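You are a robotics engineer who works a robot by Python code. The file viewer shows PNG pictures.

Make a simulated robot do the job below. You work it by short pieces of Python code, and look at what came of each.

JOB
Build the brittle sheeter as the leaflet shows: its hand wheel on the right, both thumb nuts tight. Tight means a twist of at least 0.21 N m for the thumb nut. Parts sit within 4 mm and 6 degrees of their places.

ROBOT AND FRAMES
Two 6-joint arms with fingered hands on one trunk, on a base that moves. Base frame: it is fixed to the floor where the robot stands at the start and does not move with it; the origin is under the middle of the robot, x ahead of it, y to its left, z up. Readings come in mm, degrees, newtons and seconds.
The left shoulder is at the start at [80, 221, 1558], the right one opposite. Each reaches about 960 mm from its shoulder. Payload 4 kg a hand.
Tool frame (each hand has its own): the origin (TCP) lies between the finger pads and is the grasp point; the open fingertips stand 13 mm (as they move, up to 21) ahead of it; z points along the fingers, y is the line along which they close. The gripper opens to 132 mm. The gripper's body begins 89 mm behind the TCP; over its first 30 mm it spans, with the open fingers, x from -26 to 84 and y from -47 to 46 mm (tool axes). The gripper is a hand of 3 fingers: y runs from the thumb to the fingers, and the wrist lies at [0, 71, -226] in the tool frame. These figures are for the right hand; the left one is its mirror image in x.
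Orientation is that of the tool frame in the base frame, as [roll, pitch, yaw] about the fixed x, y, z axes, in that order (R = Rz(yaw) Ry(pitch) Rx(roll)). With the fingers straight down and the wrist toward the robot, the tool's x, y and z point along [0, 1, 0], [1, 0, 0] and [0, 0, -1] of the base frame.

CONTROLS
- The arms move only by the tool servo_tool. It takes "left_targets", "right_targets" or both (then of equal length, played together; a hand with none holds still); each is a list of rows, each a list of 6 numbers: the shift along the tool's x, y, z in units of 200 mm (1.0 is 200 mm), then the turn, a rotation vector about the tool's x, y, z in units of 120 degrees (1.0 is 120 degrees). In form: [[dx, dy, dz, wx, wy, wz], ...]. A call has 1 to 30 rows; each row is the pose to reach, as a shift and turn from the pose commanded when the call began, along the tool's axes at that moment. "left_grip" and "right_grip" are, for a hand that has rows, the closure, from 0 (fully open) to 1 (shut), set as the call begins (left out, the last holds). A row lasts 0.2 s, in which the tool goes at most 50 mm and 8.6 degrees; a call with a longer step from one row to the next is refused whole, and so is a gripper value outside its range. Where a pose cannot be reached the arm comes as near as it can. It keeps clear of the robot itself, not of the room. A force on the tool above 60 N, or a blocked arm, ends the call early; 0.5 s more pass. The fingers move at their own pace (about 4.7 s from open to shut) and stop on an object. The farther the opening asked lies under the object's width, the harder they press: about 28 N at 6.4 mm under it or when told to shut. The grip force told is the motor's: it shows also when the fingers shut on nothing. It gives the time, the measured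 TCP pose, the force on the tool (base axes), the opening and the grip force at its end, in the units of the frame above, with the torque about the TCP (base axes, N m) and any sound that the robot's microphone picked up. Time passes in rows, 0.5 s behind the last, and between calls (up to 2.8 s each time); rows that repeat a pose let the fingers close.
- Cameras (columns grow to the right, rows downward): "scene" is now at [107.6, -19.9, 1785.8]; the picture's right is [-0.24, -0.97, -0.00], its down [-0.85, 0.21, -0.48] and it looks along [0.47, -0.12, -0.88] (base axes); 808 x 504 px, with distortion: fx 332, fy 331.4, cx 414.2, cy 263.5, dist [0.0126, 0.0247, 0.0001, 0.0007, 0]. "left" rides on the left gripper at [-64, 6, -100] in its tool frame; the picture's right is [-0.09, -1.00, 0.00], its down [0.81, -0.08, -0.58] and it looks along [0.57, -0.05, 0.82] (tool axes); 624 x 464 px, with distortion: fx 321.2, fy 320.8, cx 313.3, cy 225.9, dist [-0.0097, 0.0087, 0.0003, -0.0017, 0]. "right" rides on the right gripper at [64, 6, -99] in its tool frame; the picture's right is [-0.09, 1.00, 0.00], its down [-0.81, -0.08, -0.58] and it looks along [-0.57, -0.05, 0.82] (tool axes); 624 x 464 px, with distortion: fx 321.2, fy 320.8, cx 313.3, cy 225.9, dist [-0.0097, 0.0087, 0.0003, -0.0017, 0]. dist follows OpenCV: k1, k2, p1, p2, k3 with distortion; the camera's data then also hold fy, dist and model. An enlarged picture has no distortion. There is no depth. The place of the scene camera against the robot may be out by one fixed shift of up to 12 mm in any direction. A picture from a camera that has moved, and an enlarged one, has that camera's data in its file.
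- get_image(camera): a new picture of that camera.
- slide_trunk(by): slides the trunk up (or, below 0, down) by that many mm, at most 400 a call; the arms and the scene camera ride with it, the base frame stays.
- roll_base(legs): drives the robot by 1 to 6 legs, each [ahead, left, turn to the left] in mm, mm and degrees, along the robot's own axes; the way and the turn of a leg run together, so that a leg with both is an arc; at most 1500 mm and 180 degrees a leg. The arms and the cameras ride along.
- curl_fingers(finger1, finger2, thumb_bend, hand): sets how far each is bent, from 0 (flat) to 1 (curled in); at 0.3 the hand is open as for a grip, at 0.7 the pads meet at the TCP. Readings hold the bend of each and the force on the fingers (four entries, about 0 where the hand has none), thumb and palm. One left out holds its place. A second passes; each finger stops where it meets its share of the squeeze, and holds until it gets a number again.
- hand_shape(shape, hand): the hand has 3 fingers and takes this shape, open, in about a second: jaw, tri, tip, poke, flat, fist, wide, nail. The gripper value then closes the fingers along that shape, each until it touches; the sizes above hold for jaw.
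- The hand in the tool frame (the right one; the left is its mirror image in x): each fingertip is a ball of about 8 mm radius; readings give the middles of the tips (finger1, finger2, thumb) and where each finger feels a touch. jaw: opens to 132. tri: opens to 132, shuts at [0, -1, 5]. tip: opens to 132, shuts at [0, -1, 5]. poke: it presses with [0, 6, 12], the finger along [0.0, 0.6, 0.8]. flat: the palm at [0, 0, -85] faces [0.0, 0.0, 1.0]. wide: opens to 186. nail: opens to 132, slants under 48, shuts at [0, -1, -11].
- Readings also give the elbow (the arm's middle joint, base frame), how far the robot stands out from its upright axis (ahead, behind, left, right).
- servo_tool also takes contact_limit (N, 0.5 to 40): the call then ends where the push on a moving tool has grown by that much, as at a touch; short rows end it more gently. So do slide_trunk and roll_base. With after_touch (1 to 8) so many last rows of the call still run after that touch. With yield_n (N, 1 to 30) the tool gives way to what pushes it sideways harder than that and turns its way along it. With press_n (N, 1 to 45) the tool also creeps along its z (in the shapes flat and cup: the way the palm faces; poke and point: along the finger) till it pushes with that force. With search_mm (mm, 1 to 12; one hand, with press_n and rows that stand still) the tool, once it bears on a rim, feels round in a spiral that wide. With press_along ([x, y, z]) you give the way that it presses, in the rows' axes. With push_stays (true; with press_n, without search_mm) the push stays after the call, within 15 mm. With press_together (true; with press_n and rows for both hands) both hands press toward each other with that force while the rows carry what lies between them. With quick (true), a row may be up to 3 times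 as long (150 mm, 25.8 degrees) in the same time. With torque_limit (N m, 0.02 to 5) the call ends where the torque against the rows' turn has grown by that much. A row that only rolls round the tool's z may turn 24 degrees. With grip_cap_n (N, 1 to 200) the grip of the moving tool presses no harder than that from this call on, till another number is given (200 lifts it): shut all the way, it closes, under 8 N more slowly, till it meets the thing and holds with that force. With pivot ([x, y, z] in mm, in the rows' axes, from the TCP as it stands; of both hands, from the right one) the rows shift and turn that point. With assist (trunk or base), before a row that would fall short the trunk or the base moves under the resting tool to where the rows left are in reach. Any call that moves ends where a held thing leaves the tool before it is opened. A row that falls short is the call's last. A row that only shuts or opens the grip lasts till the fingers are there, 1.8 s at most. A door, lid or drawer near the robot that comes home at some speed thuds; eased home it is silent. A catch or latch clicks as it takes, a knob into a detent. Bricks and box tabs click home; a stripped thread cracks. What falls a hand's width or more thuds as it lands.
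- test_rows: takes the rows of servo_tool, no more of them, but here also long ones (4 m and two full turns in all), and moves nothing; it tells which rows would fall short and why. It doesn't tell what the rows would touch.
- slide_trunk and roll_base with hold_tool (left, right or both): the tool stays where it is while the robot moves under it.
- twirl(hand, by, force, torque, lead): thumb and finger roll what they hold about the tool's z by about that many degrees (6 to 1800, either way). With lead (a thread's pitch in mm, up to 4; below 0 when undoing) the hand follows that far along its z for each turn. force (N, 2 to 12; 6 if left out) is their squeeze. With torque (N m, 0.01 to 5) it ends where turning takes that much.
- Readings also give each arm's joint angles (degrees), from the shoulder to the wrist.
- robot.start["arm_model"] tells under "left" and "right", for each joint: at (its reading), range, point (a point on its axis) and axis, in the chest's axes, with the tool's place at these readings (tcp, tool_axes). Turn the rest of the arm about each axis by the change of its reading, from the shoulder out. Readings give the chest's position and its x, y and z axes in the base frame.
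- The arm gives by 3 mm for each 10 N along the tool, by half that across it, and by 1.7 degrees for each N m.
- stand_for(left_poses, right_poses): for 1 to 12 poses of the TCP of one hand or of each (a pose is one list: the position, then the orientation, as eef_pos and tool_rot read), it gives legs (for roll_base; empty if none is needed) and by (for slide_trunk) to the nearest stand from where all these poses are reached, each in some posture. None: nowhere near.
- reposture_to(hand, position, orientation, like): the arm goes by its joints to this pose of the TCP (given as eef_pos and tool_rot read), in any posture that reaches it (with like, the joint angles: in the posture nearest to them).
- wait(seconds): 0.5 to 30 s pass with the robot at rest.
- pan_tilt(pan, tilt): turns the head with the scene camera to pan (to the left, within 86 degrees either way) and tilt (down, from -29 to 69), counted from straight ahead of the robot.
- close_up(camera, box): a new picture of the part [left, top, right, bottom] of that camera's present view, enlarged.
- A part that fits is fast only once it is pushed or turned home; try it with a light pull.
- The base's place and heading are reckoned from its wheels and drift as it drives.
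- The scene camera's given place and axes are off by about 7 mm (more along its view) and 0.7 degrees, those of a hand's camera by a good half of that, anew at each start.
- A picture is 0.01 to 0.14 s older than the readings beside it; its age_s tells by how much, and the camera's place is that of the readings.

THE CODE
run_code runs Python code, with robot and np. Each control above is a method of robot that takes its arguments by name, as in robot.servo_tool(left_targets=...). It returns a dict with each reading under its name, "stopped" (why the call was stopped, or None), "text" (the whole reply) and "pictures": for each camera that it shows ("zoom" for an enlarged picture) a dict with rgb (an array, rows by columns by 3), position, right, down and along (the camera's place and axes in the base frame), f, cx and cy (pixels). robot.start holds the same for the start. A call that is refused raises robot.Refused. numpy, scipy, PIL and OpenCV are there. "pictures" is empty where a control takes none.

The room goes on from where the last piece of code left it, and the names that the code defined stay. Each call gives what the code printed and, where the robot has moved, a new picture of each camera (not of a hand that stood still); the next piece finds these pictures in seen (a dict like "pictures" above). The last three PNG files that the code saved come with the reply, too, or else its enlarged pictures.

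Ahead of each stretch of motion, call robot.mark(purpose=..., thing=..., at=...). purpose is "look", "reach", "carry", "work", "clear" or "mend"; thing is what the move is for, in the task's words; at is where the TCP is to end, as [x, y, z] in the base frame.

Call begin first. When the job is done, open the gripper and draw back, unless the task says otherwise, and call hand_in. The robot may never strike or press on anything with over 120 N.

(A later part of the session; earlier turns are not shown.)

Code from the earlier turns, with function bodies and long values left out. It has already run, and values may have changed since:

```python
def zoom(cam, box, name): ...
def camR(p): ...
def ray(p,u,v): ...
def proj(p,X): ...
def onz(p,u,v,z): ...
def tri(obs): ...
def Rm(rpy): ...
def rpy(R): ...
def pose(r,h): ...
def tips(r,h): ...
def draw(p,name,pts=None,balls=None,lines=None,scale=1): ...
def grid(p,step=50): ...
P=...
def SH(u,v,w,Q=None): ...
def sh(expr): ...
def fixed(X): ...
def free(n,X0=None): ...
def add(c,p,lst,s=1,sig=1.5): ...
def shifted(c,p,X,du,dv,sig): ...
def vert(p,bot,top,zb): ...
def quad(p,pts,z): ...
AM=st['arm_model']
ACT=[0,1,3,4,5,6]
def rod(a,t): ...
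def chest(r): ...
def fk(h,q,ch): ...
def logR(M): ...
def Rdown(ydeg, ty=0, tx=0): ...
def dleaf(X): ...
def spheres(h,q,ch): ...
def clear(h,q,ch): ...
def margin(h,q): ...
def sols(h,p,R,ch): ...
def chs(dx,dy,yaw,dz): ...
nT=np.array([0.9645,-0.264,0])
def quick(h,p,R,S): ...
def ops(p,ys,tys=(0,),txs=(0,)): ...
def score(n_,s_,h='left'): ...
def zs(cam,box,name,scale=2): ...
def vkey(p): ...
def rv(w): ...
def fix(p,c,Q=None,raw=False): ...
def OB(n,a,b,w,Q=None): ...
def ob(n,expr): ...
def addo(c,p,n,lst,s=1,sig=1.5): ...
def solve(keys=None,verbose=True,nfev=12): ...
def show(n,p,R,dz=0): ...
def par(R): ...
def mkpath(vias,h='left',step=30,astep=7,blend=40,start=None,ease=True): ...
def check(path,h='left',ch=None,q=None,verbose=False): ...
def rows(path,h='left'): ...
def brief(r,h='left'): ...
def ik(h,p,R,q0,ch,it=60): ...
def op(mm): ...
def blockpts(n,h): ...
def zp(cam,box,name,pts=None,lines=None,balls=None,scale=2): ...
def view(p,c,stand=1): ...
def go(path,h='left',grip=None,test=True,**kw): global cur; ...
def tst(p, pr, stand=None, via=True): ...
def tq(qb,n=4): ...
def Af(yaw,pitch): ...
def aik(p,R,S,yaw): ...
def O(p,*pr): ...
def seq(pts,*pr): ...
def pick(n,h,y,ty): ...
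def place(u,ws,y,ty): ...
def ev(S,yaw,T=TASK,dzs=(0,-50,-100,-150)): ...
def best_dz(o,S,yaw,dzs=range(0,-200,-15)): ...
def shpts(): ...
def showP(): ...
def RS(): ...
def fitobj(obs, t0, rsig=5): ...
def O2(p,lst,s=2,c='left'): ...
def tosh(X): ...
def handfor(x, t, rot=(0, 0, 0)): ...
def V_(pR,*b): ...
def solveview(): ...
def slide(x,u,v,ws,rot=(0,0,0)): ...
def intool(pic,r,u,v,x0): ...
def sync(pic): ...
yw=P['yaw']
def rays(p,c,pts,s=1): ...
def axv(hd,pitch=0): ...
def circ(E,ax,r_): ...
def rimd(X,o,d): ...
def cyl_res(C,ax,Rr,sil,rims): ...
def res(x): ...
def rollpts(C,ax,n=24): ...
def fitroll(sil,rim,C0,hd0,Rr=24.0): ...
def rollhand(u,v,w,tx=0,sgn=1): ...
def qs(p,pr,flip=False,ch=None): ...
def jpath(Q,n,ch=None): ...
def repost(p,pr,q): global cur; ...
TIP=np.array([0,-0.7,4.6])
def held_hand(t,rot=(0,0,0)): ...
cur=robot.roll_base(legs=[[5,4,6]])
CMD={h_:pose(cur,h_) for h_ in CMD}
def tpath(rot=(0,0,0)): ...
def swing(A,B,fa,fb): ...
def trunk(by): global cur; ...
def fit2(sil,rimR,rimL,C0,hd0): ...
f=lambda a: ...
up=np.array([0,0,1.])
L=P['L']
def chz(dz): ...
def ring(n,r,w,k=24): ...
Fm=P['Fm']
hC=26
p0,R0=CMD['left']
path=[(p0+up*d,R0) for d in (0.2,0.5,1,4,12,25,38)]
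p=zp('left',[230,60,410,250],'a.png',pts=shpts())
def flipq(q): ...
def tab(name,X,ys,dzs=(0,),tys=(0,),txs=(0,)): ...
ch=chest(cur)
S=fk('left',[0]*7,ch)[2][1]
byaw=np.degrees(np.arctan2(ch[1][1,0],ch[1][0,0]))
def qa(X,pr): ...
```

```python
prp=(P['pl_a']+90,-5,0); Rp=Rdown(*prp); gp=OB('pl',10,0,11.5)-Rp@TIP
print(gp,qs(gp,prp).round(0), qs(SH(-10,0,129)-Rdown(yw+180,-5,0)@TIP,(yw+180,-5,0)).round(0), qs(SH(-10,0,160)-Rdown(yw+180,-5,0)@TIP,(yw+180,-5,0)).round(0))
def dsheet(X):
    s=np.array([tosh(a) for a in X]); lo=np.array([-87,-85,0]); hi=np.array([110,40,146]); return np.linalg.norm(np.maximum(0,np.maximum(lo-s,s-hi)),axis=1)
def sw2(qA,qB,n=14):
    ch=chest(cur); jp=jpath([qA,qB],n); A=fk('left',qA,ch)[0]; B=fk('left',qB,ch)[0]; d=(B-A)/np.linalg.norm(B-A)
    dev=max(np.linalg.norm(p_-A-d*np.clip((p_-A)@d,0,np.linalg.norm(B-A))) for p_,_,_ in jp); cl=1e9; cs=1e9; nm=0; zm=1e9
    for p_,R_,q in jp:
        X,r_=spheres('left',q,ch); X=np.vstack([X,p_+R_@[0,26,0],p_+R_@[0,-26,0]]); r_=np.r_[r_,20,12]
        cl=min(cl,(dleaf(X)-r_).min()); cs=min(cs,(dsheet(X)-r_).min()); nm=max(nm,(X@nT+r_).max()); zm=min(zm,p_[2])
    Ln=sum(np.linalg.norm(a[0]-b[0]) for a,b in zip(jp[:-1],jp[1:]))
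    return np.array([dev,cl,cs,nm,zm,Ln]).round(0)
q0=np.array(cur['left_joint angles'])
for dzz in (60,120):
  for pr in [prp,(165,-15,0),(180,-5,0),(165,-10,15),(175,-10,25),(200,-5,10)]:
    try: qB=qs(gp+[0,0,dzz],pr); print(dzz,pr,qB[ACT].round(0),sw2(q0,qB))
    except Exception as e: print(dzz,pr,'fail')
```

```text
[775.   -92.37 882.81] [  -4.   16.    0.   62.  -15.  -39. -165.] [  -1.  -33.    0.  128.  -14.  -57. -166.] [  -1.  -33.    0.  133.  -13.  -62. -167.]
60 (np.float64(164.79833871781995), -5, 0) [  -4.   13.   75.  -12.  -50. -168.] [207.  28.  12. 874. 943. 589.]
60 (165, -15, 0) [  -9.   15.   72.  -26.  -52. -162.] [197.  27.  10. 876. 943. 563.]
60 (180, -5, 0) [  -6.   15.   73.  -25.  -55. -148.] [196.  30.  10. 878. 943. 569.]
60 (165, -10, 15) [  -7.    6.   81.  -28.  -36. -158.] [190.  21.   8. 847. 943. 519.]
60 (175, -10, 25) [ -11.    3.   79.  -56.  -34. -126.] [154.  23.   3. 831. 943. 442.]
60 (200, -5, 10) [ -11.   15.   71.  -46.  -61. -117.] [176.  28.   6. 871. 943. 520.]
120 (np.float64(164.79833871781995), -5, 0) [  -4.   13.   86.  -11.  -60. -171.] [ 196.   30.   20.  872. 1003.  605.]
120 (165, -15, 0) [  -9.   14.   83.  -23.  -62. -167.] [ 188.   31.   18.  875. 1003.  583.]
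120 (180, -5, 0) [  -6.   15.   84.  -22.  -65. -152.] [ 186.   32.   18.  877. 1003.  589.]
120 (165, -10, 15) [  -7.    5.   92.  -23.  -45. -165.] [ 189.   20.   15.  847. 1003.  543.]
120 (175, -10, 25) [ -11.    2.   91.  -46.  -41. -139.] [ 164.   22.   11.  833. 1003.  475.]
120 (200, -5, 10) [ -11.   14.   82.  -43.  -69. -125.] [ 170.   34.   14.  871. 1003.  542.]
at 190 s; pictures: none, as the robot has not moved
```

```python
import itertools,time
t0=time.time(); res=[]
p0=CMD['left'][0]
lo,hi=np.array(AM['left']['range']).T
As=[];Bs=[]
for pa_ in ([600,-40,1060],[660,-50,1050],[700,-70,1040]):
  for pr in [(100,-15,30),(110,0,20),(120,5,20),(120,5,35),(110,-5,35),(100,-10,15),(130,10,30),(120,0,0)]:
    try:
        q=qs(pa_,pr,True)
        if np.minimum(q-lo,hi-q)[ACT].min()>4: As.append((pa_,pr,q))
    except Exception: pass
for dzz in (65,100):
  for pr in [prp,(180,-5,0),(170,-10,15),(175,-10,25),(185,-5,15)]:
    Bs.append((gp+[0,0,dzz],pr,qs(gp+[0,0,dzz],pr)))
for A in As:
  for B in Bs:
    m=sw2(A[2],B[2],10); tot=np.linalg.norm(A[0]-p0)+m[5]+np.linalg.norm(B[0]-gp)
    if m[0]<172 and m[1]>35 and m[2]>35 and m[3]<950: res.append((tot,A,B,m))
res.sort(key=lambda a:a[0])
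for tot,A,B,m in res[:8]+[a for a in res if a[2][1]==prp][:6]: print(round(tot),A[0],A[1],A[2][ACT].round(0),B[0].round(0),np.round(B[1]),m)
print(time.time()-t0)
```

```text
458 [600, -40, 1060] (130, 10, 30) [  24.  -23.  121. -117.   63.  -59.] [775. -92. 948.] [175 -10  25] [109.  38.  74. 832. 948. 286.]
459 [600, -40, 1060] (120, 5, 35) [  28.  -21.  118. -108.   71.  -73.] [775. -92. 948.] [175 -10  25] [110.  38.  74. 834. 948. 287.]
468 [600, -40, 1060] (110, -5, 35) [  28.  -20.  117. -107.   79.  -85.] [775. -92. 948.] [175 -10  25] [116.  38.  74. 838. 948. 296.]
482 [600, -40, 1060] (100, -15, 30) [  26.  -20.  118. -111.   84.  -95.] [775. -92. 948.] [175 -10  25] [126.  38.  74. 841. 948. 310.]
491 [660, -50, 1050] (120, 5, 35) [  24.  -12.  109. -109.   68.  -71.] [775. -92. 948.] [175 -10  25] [117.  38.  74. 850. 948. 261.]
493 [660, -50, 1050] (130, 10, 30) [  21.  -14.  112. -119.   61.  -57.] [775. -92. 948.] [175 -10  25] [118.  38.  74. 848. 948. 263.]
500 [660, -50, 1050] (110, -5, 35) [  25.  -11.  108. -107.   76.  -84.] [775. -92. 948.] [175 -10  25] [123.  38.  74. 853. 948. 270.]
501 [600, -40, 1060] (130, 10, 30) [  24.  -23.  121. -117.   63.  -59.] [775. -92. 983.] [175 -10  25] [118.  44.  88. 834. 983. 294.]
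6.171959638595581
at 190 s; pictures: none, as the robot has not moved
```

```python
A=([600,-40,1060],(120,5,35)); B=(gp+[0,0,80],(175,-10,25))
qA=qs(*A,True); qB=qs(*B); print(sw2(qA,qB))
path=mkpath([(CMD['left'][0]+[22,-2,18],(88,-6,4),25),A],step=30,astep=7.8)
check(path)
print('tips low',[min(tosh(p_+R_@np.array(t))[2] for t in ([12,45,5],[-12,45,5],[0,-45,4])).round(0) for p_,R_ in path])
robot.mark(purpose='reach',thing='top plate',at=gp.tolist())
r=go(path,grip=op(72))
repost(*B,qB)
path=mkpath([(gp+[0,0,32],prp)],step=25); check(path)
r=go(path)
def plpts(n='pl'): return [OB(n,a*P['pL'],b*P['pW'],P['ph']) for a in(-1,1) for b in(-1,1)]+[OB(n,a*P['U'],b*P['Vp'],P['ph']) for a in(-1,1) for b in(-1,1)]
p=zp('left',[110,0,520,305],'a.png',pts=plpts())
```

```text
[114.  39.  75. 836. 963. 305.]
rows 9 ik_err 0.0 leaflet 65 limit 17.2 maxdq 5
tips low [np.float64(168.0), np.float64(174.0), np.float64(175.0), np.float64(174.0), np.float64(172.0), np.float64(170.0), np.float64(168.0), np.float64(166.0), np.float64(166.0)]
t 192.7 stopped None | pos [ 597.7  -41.1 1063. ] par [119.9   5.2  34.8] | err [-2.3 -1.1  3. ] [ 0.07  0.27 -0.12]
  F [0.6, 1.0, 0.2] M [0.0, -0.01, 0.03] open 71.5 grip 0.1 ff [0.0, 0.1, 0.0, 0.1, 0.0, 0.0] tips [[-12.7, 43.7, 5.3], [11.6, 43.9, 5.3], [-0.4, -44.7, 4.2]]
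  q [28.1, -21.9, 0.0, 118.5, -108.2, 72.1, -72.4] chest [127.9, -85.3, 1567.0]
   left joints allow a turn about the tool's z of [70.0, -20.0]
   stops so far 2
t 195.7 stopped None | pos [776.1 -92.1 962.9] par [174.9  -9.9  25.1] | err [1.1  0.27 0.09] [-0.11 -0.09 -0.12]
  F [-0.6, 1.2, 0.5] M [0.01, -0.02, 0.0] open 71.6 grip 0.1 ff [0.0, 0.0, 0.0, 0.1, 0.1, 0.0] tips [[-12.7, 43.7, 5.3], [12.7, 44.5, 4.7], [-0.4, -44.7, 4.2]]
  q [-11.0, 2.0, 0.0, 84.5, -51.7, -36.1, -131.4] chest [129.8, -85.5, 1567.6]
   stops so far 2
rows 6 ik_err 0.1 leaflet 46 limit 5.2 maxdq 10
t 197.4 stopped None | pos [773.5 -93.9 914.2] par [165.1  -5.   -0.2] | err [-1.5  -1.53 -0.61] [0.05 0.19 0.32]
  F [-0.2, 0.0, 0.2] M [-0.03, 0.04, -0.01] open 71.6 grip 0.0 ff [0.0, 0.0, 0.0, 0.0, 0.0, 0.0] tips [[-12.7, 43.7, 5.3], [12.7, 44.5, 4.7], [-0.4, -44.7, 4.2]]
  q [-3.9, 13.2, 0.0, 71.1, -13.4, -45.9, -166.7] chest [130.0, -85.5, 1567.6]
   left joints allow a turn about the tool's z of [0.0, -120.0]
   stops so far 2
at 197 s; pictures: scene, left, a.png
```

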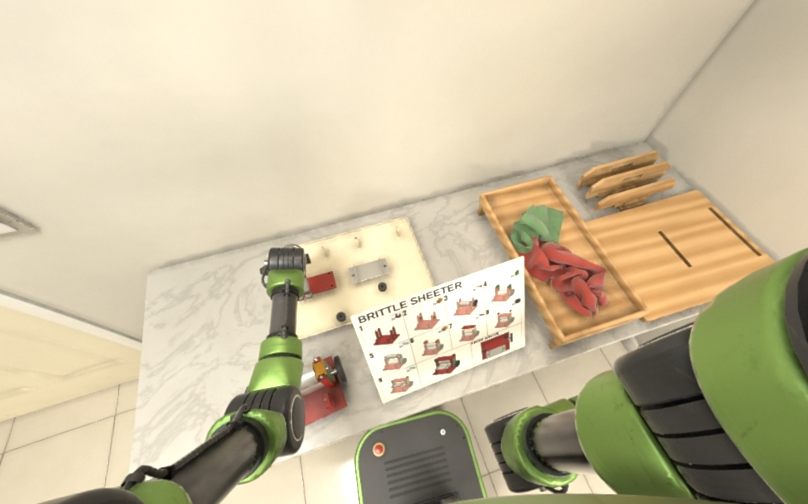

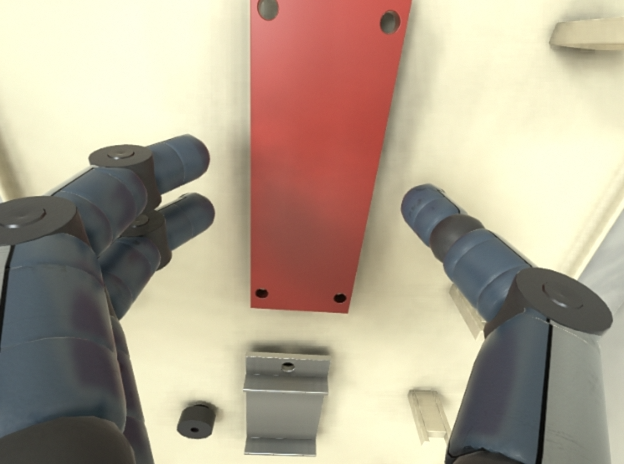

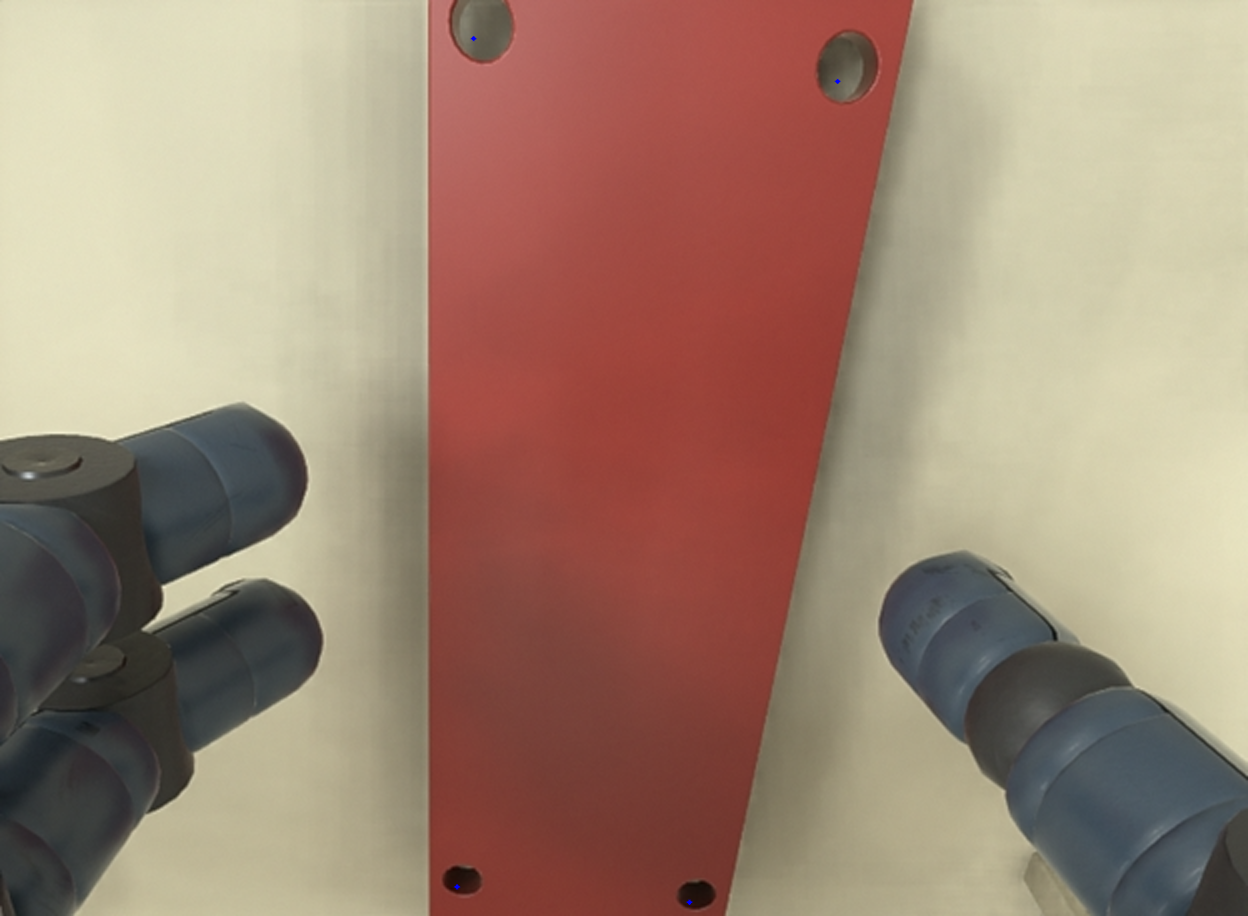

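```python
pa=zp('left',[240,270,360,330],'a.png',pts=plpts())
def fdpts(n='fd'): return [OB(n,a*P['fL'],b*P['fW'],P['fh']) for a in(-1,1) for b in(-1,1)]+[OB(n,a*P['fR'],b*P['fW'],P['frh']) for a in(-1,1) for b in(-1,1)]+[OB(n,a*P['Us'],0,P['fh']) for a in(-1,1)]
pb=zp('left',[170,340,345,463],'b.png',pts=fdpts()+[OB('n2',0,0,P['hN'])])
```

```text
at 197 s; pictures: a.png, b.png
```

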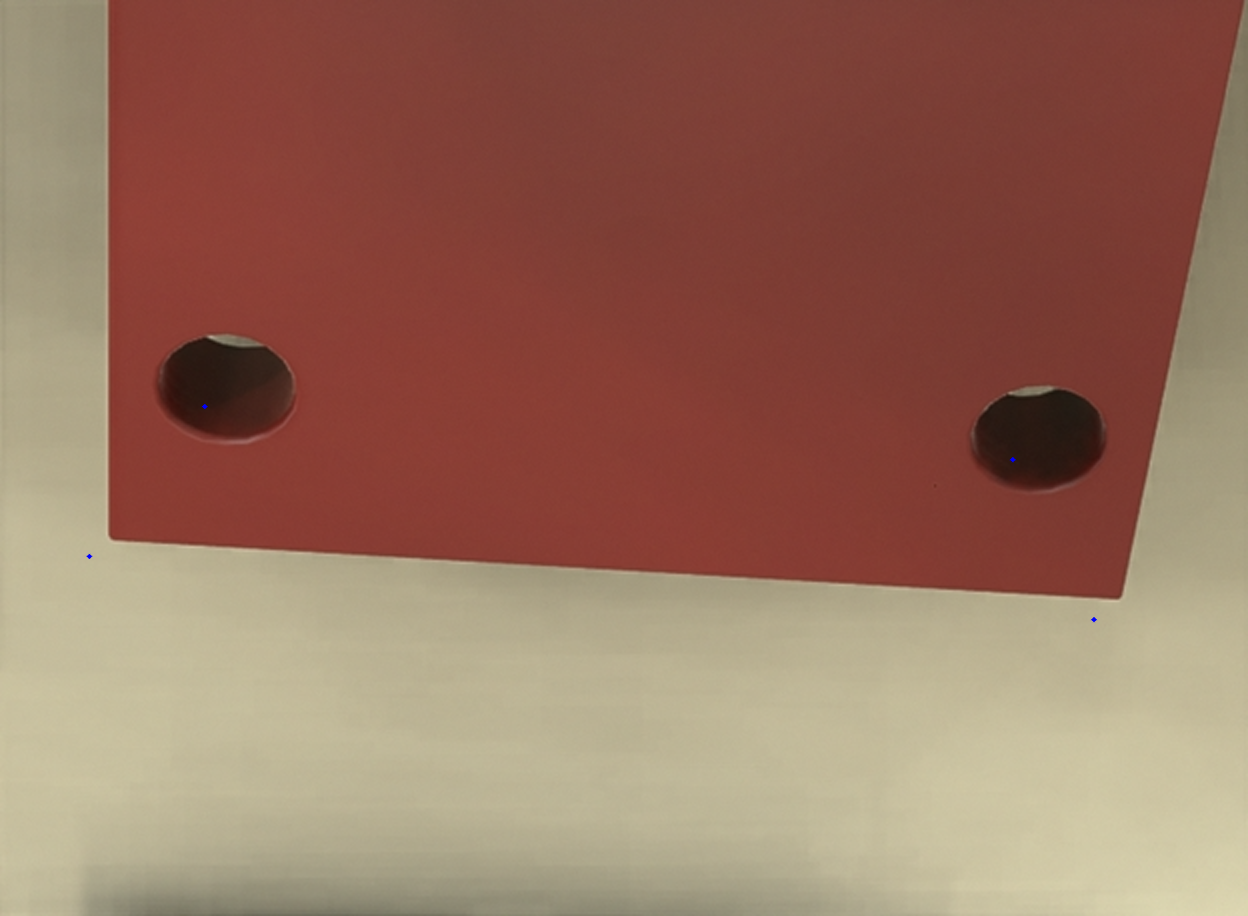

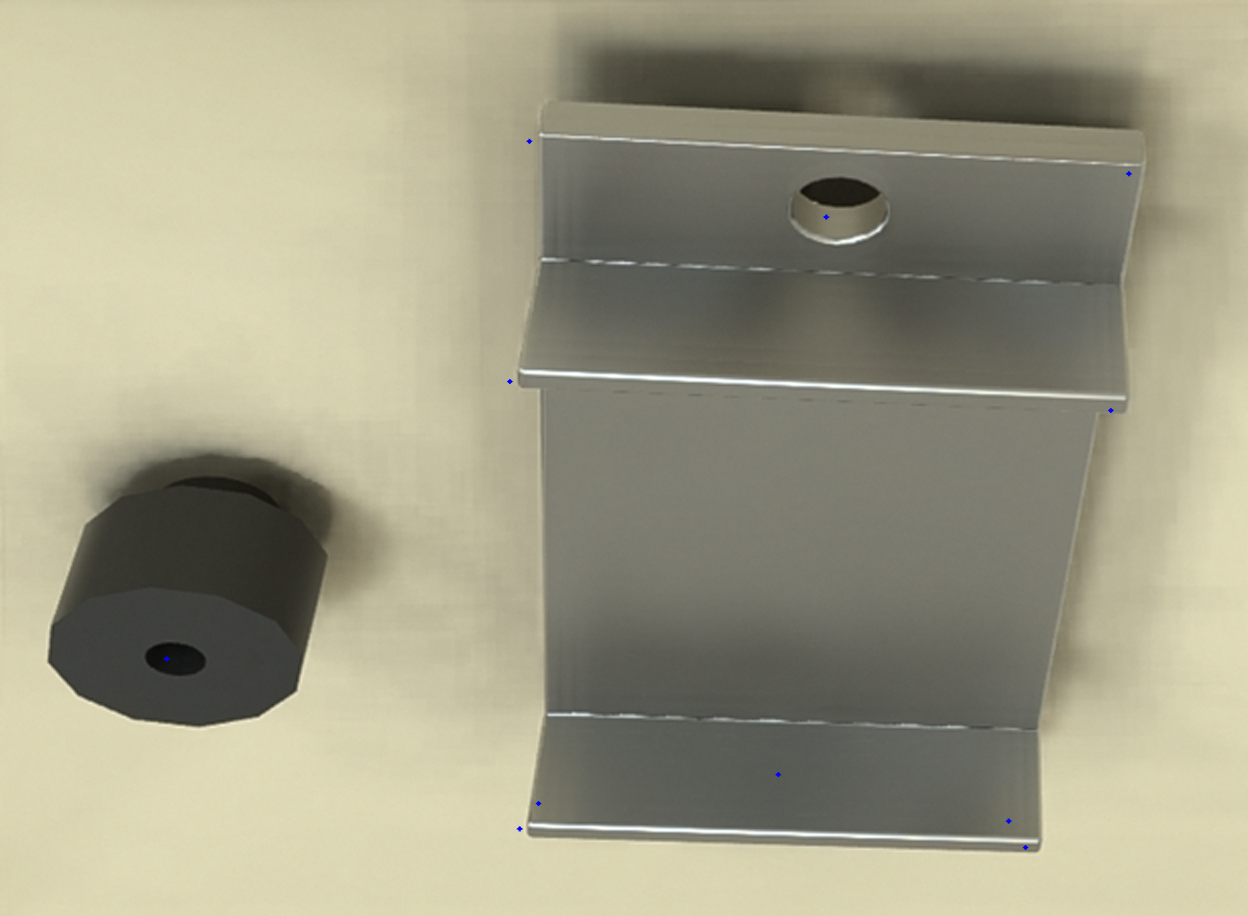

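```python
addo('left',p,'pl',[('U,Vp,ph',482,27),('U,-Vp,ph',848,67)],2,0.8)
addo('left',pa,'pl',[('-U,Vp,ph',226,390),('-U,-Vp,ph',1038,441),('-pL,pW,ph',109,540),('-pL,-pW,ph',1122,600)],2,2)
addo('left',pb,'fd',[('fL,fW,fh',540,134),('fL,-fW,fh',1144,165),('Us,0,fh',839,211),('fR,fW,frh',518,380),('fR,-fW,frh',1128,406),('-fR,fW,frh',527,832),('-fR,-fW,frh',1041,848)],2,1.5)
addo('left',pb,'n2',[('0,0,hN',176,659)],2,1.5)
old=dict(P); solve(verbose=False); solveview(); sync(p)
print({k:(round(old[k],2),round(P[k],2)) for k in P if not k.startswith('v') and abs(P[k]-old[k])>0.05})
print(CMD['left'][0],par(CMD['left'][1]))
```

```text
x0=507.66 y0=32.48 z0=862.46 yaw=-9.47 U=67.98 pw=7.87 Vi=15.92 hs=20.04 H=123.74 Hp=132.97 Hs=145.93 left_t0=1.54 left_r0=0.13 left_t1=4.76 left_r1=0.35 left_t2=0.67 left_r2=0.00 tt=3.41
view v30 [-0.58 -0.55 -0.23  0.1  -0.09 -0.07]
res [[0.1, -0.9], [-0.3, 0.4], [0.6, -0.2], [-0.3, 0.4], [0.4, 0.4], [-1.2, 1.5], [0.1, 0.2], [-0.1, 0.6], [0.0, -0.2], [1.2, -0.7], [-0.9, 0.4], [1.2, -0.9], [-1.0, -0.0], [-0.1, -0.4]]
{'y0': (np.float64(32.1), np.float64(32.48)), 'z0': (np.float64(863.43), np.float64(862.46)), 'yaw': (np.float64(-9.56), np.float64(-9.47)), 'U': (np.float64(67.92), np.float64(67.98)), 'Vo': (np.float64(28.68), np.float64(28.74)), 'hs': (np.float64(19.93), np.float64(20.04)), 'H': (np.float64(123.46), np.float64(123.74)), 'Hp': (np.float64(132.74), np.float64(132.97)), 'Hs': (np.float64(145.6), np.float64(145.93)), 'Us': (np.float64(51.97), np.float64(52.03)), 'Vs': (np.float64(-59.82), np.float64(-59.87)), 'Hsp': (np.float64(74.7), np.float64(74.91)), 'Bu': (np.float64(87.13), np.float64(87.26)), 'Bb': (np.float64(54.07), np.float64(54.21)), 'scene_t0': (np.float64(-10.73), np.float64(-10.01)), 'scene_t1': (np.float64(-2.07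), np.float64(-2.01)), 'scene_r1': (np.float64(-0.47), np.float64(-0.52)), 'scene_t2': (np.float64(-2.0), np.float64(-2.6)), 'scene_r2': (np.float64(-0.29), np.float64(-0.37)), 'left_t0': (np.float64(1.94), np.float64(1.54)), 'left_t1': (np.float64(4.95), np.float64(4.76)), 'left_t2': (np.float64(0.31), np.float64(0.67)), 'left_r2': (np.float64(0.09), np.float64(0.0)), 'dr_x': (np.float64(1.07), np.float64(0.85)), 'dr_y': (np.float64(-1.1), np.float64(-0.47)), 'tt': (np.float64(3.3), np.float64(3.41)), 'hB': (np.float64(26.07), np.float64(26.17)), 'hC': (np.float64(26.01), np.float64(26.1)), 'hG': (np.float64(50.5), np.float64(50.73)), 'hN': (np.float64(15.47), np.float64(15.63)), 'ph': (np.float64(15.41), np.float64(15.46)), 'pL': (np.float64(79.7), np.float64(79.77)), 'pW': (np.float64(28.75), np.float64(28.83)), 'fh': (np.float64(11.37), np.float64(11.44)), 'fL': (np.float64(60.78), np.float64(60.89)), 'fW': (np.float64(28.57), np.float64(28.69)), 'fR': (np.float64(41.42), np.float64(41.49)), 'frh': (np.float64(22.99), np.float64(23.33)), 'b1_x': (np.float64(620.24), np.float64(620.72)), 'b1_y': (np.float64(-195.21), np.float64(-194.99)), 'b1_a': (np.float64(68.26), np.float64(68.34)), 'b2_x': (np.float64(566.94), np.float64(567.53)), 'b2_y': (np.float64(-336.87), np.float64(-336.96)), 'b2_a': (np.float64(75.43), np.float64(75.5)), 'c1_x': (np.float64(654.89), np.float64(655.31)), 'c1_y': (np.float64(-103.18), np.float64(-102.79)), 'c1_a': (np.float64(-15.01), np.float64(-14.92)), 'c2_x': (np.float64(664.01), np.float64(664.63)), 'c2_y': (np.float64(-232.55), np.float64(-232.33)), 'c2_a': (np.float64(91.01), np.float64(91.11)), 'g1_x': (np.float64(686.42), np.float64(687.28)), 'g1_a': (np.float64(85.64), np.float64(85.75)), 'g2_x': (np.float64(628.35), np.float64(629.15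)), 'g2_y': (np.float64(-412.24), np.float64(-412.33)), 'g2_a': (np.float64(-22.34), np.float64(-22.25)), 'n1_x': (np.float64(632.24), np.float64(632.59)), 'n1_y': (np.float64(-138.32), np.float64(-138.05)), 'n2_x': (np.float64(647.75), np.float64(648.4)), 'n2_y': (np.float64(-288.13), np.float64(-288.05)), 'pl_x': (np.float64(773.15), np.float64(773.74)), 'pl_y': (np.float64(-101.82), np.float64(-101.25)), 'pl_a': (np.float64(74.8), np.float64(74.9)), 'fd_x': (np.float64(720.0), np.float64(720.74)), 'fd_y': (np.float64(-282.94), np.float64(-282.72)), 'fd_a': (np.float64(74.8), np.float64(74.9))}
[772.92 -94.45 913.97] [165.03  -5.12  -0.13]
at 197 s; pictures: none, as the robot has not moved
```

```python
yw=P['yaw']
prp=(P['pl_a']+90,-4.5,-1); Rp=Rdown(*prp); gp=OB('pl',10,0,11.5)-Rp@TIP
path=mkpath([(gp+[0,0,18],prp,10),(gp,prp)],step=12)
check(path)
r=go(path)
print(tips(r,'left')[:,2]-OB('pl',0,0,0)[2])
p=zp('left',[170,0,460,215],'a.png',pts=plpts(),balls=tips(cur,'left'))
pa=zp('left',[220,280,380,398],'b.png',pts=plpts())
```

```text
rows 5 ik_err 0.1 leaflet 80 limit 5.7 maxdq 3
t 199.1 stopped None | pos [778.4 -91.1 882.3] par [165.   -4.8  -0.9] | err [2.74 0.68 0.34] [ 0.26 -0.17  0.09]
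  F [0.0, 0.8, -0.2] M [0.01, 0.03, -0.01] open 71.6 grip 0.0 ff [0.0, 0.0, 0.1, 0.1, 0.0, 0.1] tips [[-12.7, 43.7, 5.3], [12.7, 44.5, 4.7], [-0.4, -44.7, 4.2]]
  q [-3.3, 15.7, 0.0, 62.5, -13.7, -40.5, -165.9] chest [130.1, -87.6, 1566.8]
   left joints allow a turn about the tool's z of [0.0, -90.0]
   stops so far 2
[12.9  11.39 11.58]
at 199 s; pictures: scene, left, a.png, b.png
```

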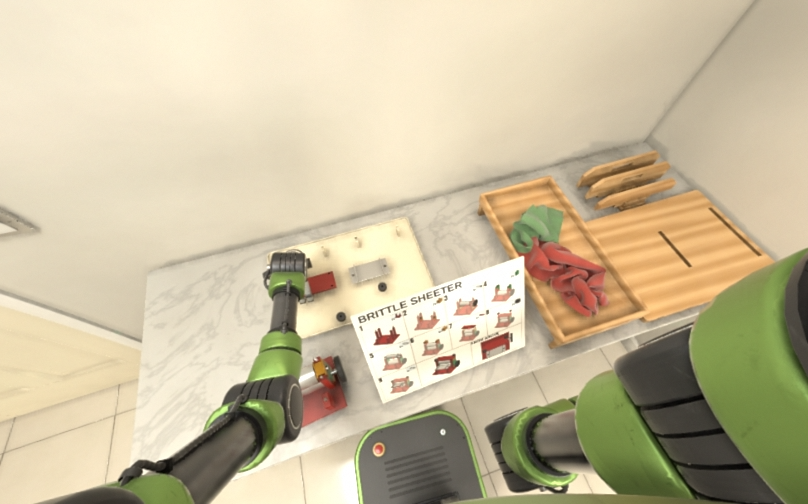

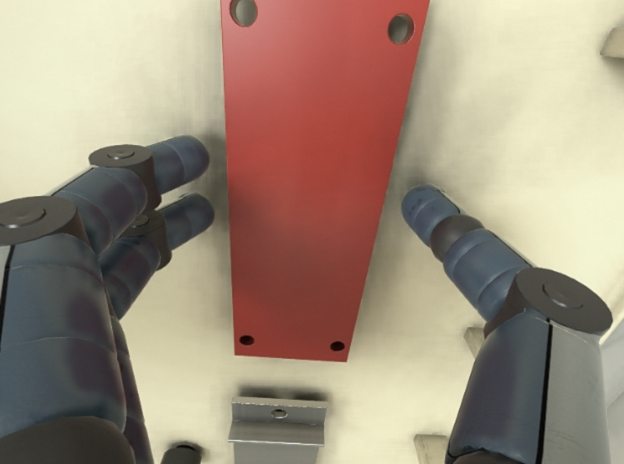

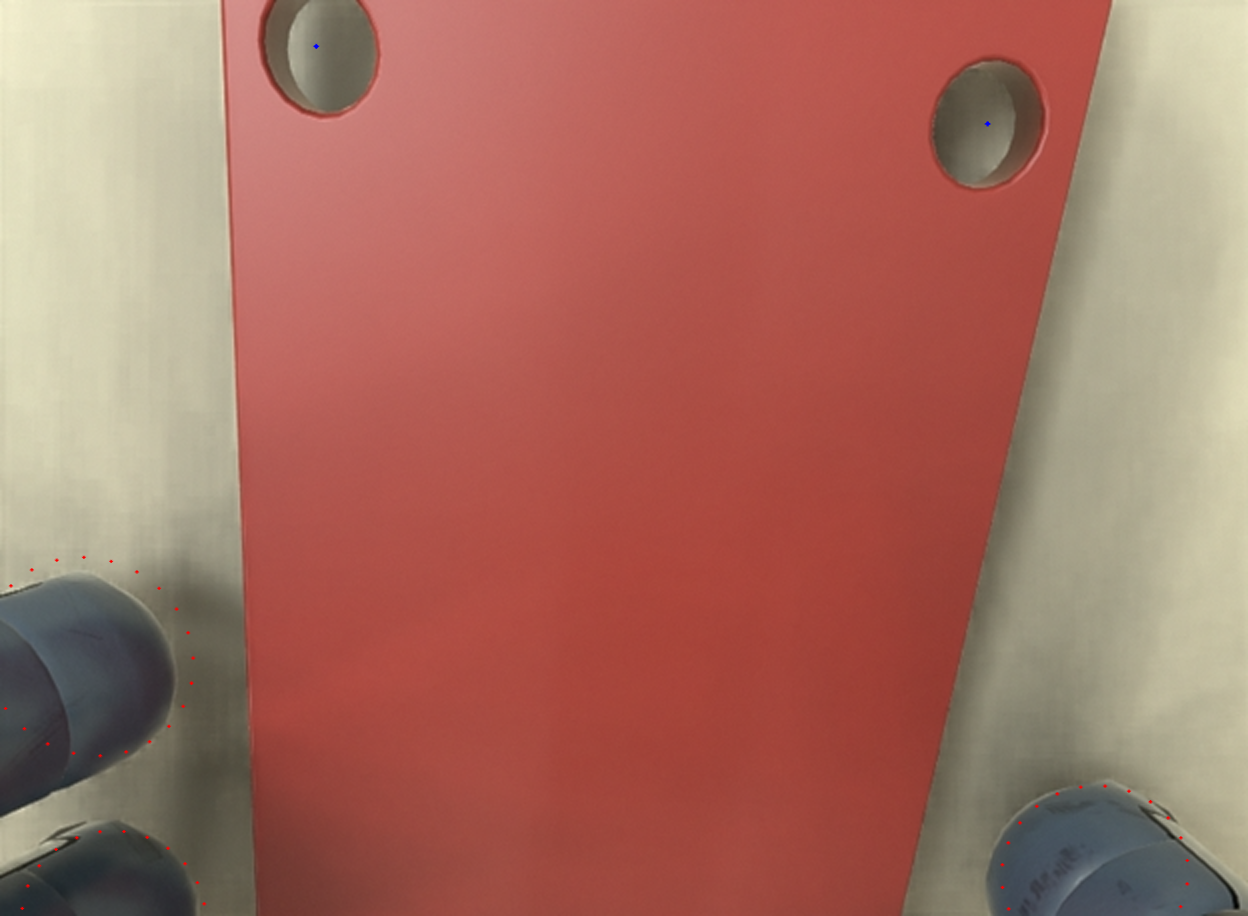

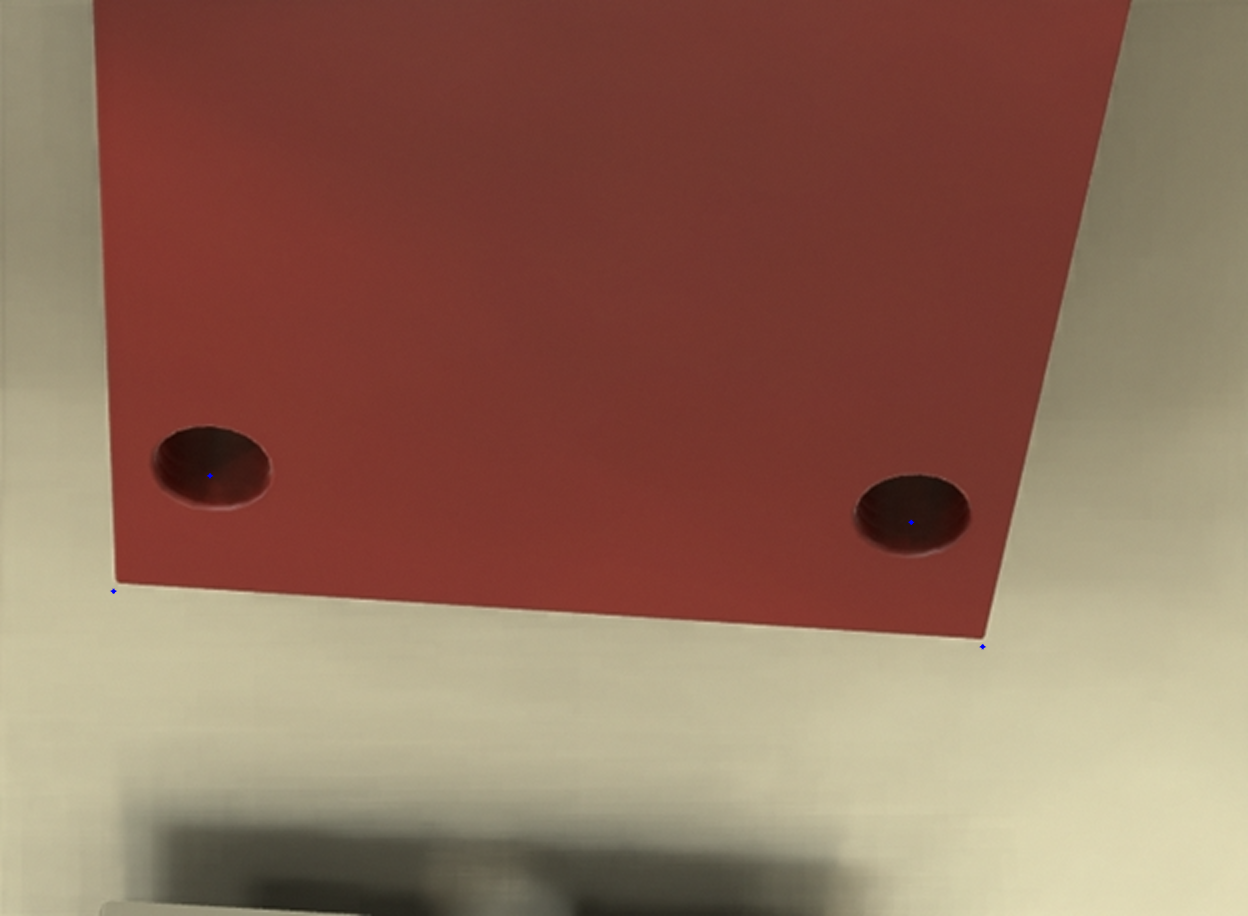

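```python
addo('left',p,'pl',[('U,Vp,ph',319,47),('U,-Vp,ph',988,123)],2,1)
addo('left',pa,'pl',[('-U,Vp,ph',211,469),('-U,-Vp,ph',912,516),('-pL,pW,ph',116,583),('-pL,-pW,ph',984,639)],2,2)
solveview(); sync(p)
p0,R0=CMD['left']; print(p0-gp)
r=go([(p0+R0[:,1]*1.3+[0,0,gp[2]-p0[2]],R0)]*2,grip=1.0,grip_cap_n=22,test=False)
p=zp('left',[170,0,460,215],'a.png',pts=plpts(),balls=tips(cur,'left'))
```

```text
x0=507.66 y0=32.48 z0=862.46 yaw=-9.47 U=67.98 pw=7.87 Vi=15.92 hs=20.04 H=123.74 Hp=132.97 Hs=145.93 left_t0=1.54 left_r0=0.13 left_t1=4.76 left_r1=0.35 left_t2=0.67 left_r2=0.00 tt=3.41
view v31 [-0.12  0.02  0.45 -0.02  0.01  0.01]
res [[0.0, -0.4], [-0.2, 0.3], [0.8, -0.0], [0.0, -0.2], [0.1, 0.6], [-0.4, 0.4]]
[2.62 0.7  0.79]
t 200.1 stopped None | pos [776.6 -90.1 881.7] par [165.   -4.8  -0.9] | err [-0.42  0.65 -0.28] [ 0.02 -0.01 -0.01]
  F [0.7, -0.1, 0.3] M [0.0, 0.01, 0.0] open 54.1 grip 22.1 ff [1.9, 1.9, 0.1, 0.0, 4.3, 0.0] tips [[-11.5, 35.2, 6.0], [11.7, 35.6, 5.4], [0.0, -37.2, 3.4]]
  q [-3.3, 15.6, 0.0, 62.5, -13.7, -40.3, -165.9] chest [130.0, -87.6, 1566.8]
   left_touch [[-12.0, 30.1, 4.6], [12.3, 29.4, 5.0], [-0.5, -29.5, 4.3]]
   left joints allow a turn about the tool's z of [0.0, -90.0]
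   stops so far 2
at 200 s; pictures: scene, left, a.png
```

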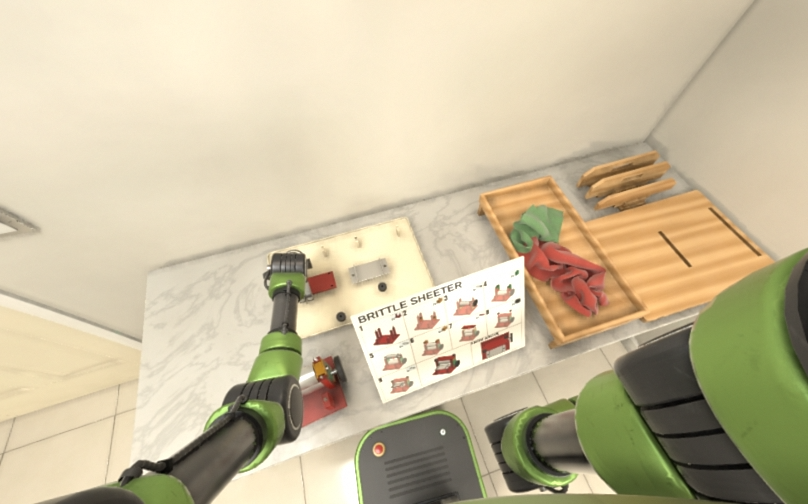

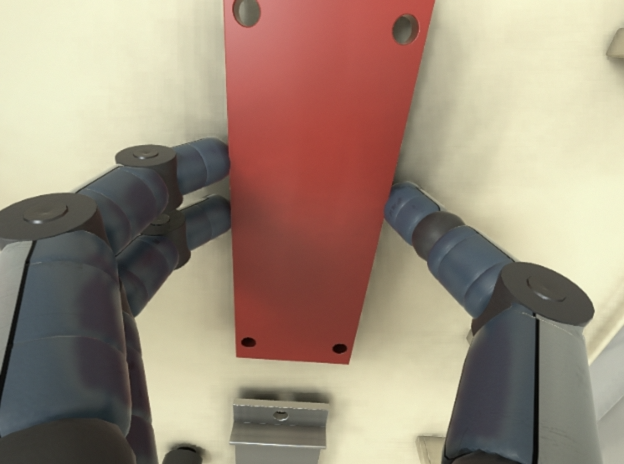

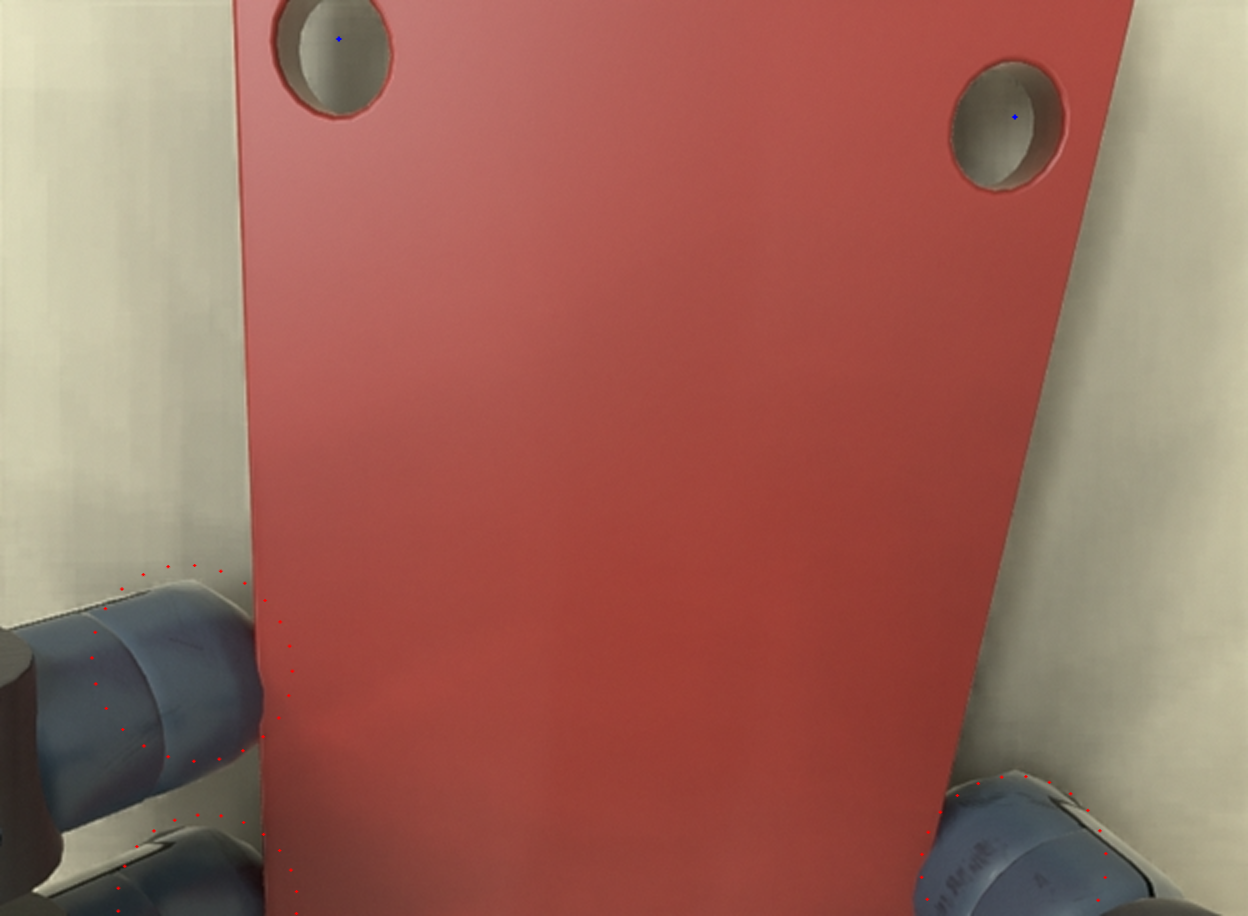

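```python
r=robot.get_image(camera='left'); print({k:r[k] for k in r if k.startswith('left_') or k=='clock'})
x=np.r_[tosh(OB('pl',0,0,P['pb'])),0,0,(P['pl_a']-90)-yw]
hv=handfor(x,(0,0,155)); print(hv[0],par(hv[1]))
p0,R0=CMD['left']; pr0=par(R0)
path=mkpath([(p0+[0,0,40],pr0,25),(hv[0]+[105,-28,6],par(hv[1])+[2,0,0],50),V_(hv)],step=28)
q=check(path,verbose=True)
print([tosh(a).round(0).tolist() for a,_ in path[-7:]])
print(robot.test_rows(left_targets=rows(path))['text'])
```

```text
{}
[ 509.75   43.43 1025.41] [170.63  -4.78  -0.9 ]
0 [777. -91. 893.] [165.  -5.  -1.] [  -3.   16.   64.  -14.  -42. -166.] e=0.1 cl=81
1 [775. -89. 914.] [165.  -5.  -1.] [  -3.   14.   70.  -13.  -46. -168.] e=0.0 cl=84
2 [760. -79. 934.] [166.  -5.  -1.] [  -3.   11.   78.  -12.  -51. -168.] e=0.0 cl=88
3 [740. -66. 947.] [167.  -5.  -1.] [  -3.    7.   85.  -12.  -54. -169.] e=0.0 cl=93
4 [720. -53. 960.] [168.  -5.  -1.] [  -2.    3.   92.  -12.  -57. -169.] e=0.0 cl=98
5 [700. -40. 974.] [169.  -5.  -1.] [  -2.   -0.   98.  -12.  -60. -169.] e=0.0 cl=107
6 [680. -28. 987.] [170.  -5.  -1.] [  -1.   -4.  104.  -12.  -62. -169.] e=0.0 cl=115
7 [ 661.  -15. 1000.] [170.  -5.  -1.] [  -0.   -7.  109.  -12.  -65. -169.] e=0.0 cl=126
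8 [ 640.   -2. 1013.] [171.  -5.  -1.] [   0.  -10.  115.  -12.  -67. -170.] e=0.0 cl=138
9 [ 618.   10. 1023.] [172.  -5.  -1.] [   1.  -14.  119.  -12.  -68. -170.] e=0.0 cl=141
10 [ 593.   20. 1028.] [172.  -5.  -1.] [   1.  -18.  124.  -11.  -68. -170.] e=0.0 cl=142
11 [ 567.   28. 1029.] [172.  -5.  -1.] [   1.  -22.  127.  -11.  -67. -170.] e=0.0 cl=144
12 [ 541.   35. 1027.] [171.  -5.  -1.] [   1.  -27.  130.  -11.  -65. -170.] e=0.0 cl=144
13 [ 520.   41. 1026.] [171.  -5.  -1.] [   0.  -31.  132.  -12.  -63. -169.] e=0.0 cl=147
14 [ 510.   43. 1025.] [171.  -5.  -1.] [   0.  -33.  132.  -12.  -62. -169.] e=0.0 cl=149
rows 15 ik_err 0.1 leaflet 81 limit 1.9 maxdq 8
[[12.0, 137.0, 151.0], [4.0, 112.0, 160.0], [-2.0, 86.0, 165.0], [-5.0, 60.0, 166.0], [-8.0, 33.0, 165.0], [-10.0, 11.0, 164.0], [-11.0, 0.0, 163.0]]
every row is in reach
left fingertips at the last pose, as now bent (base frame): [[477.0, 64.0, 1021.0], [473.0, 41.0, 1020.0], [546.0, 40.0, 1021.0]]
at 200 s; pictures: scene
```

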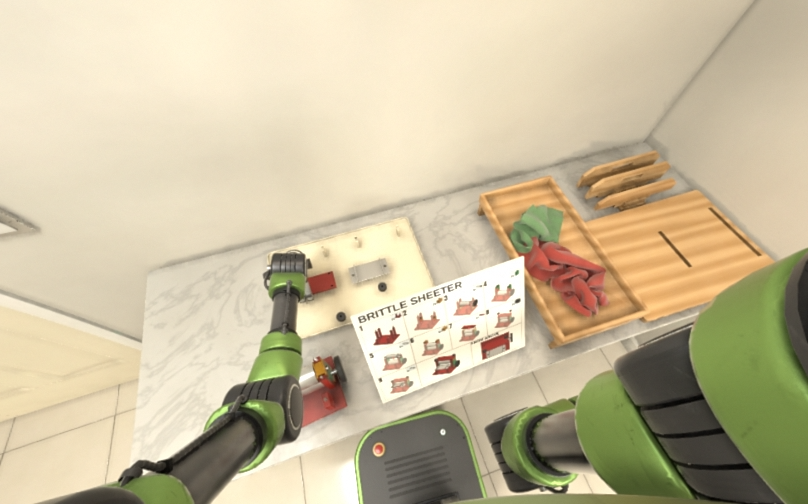

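```python
robot.mark(purpose='carry',thing='top plate',at=handfor(x,(0,0,125))[0].tolist())
r=go([(p0+up*d,R0) for d in (0.5,3,9,18,28)])
p=zp('left',[170,0,460,215],'a.png',balls=tips(cur,'left'))
```

```text
t 202.5 stopped None | pos [774.7 -90.2 909. ] par [165.   -4.8  -0.9] | err [-2.2   0.35 -0.9 ] [ 0.02 -0.01 -0.01]
  F [0.3, -0.3, -1.4] M [0.0, -0.04, -0.02] open 52.7 grip 22.2 ff [11.0, 10.8, 0.0, 0.0, 21.8, 0.0] tips [[-12.1, 34.8, 4.4], [11.7, 35.6, 5.4], [-0.2, -33.7, 3.1]]
  q [-3.2, 14.0, 0.0, 69.5, -12.4, -45.6, -167.7] chest [130.3, -87.6, 1566.8]
   left_touch [[-12.2, 29.1, 5.1], [11.8, 28.9, 5.4], [-0.2, -28.7, 2.6]]
   left joints allow a turn about the tool's z of [0.0, -110.0]
   stops so far 2
at 203 s; pictures: scene, left, a.png
```

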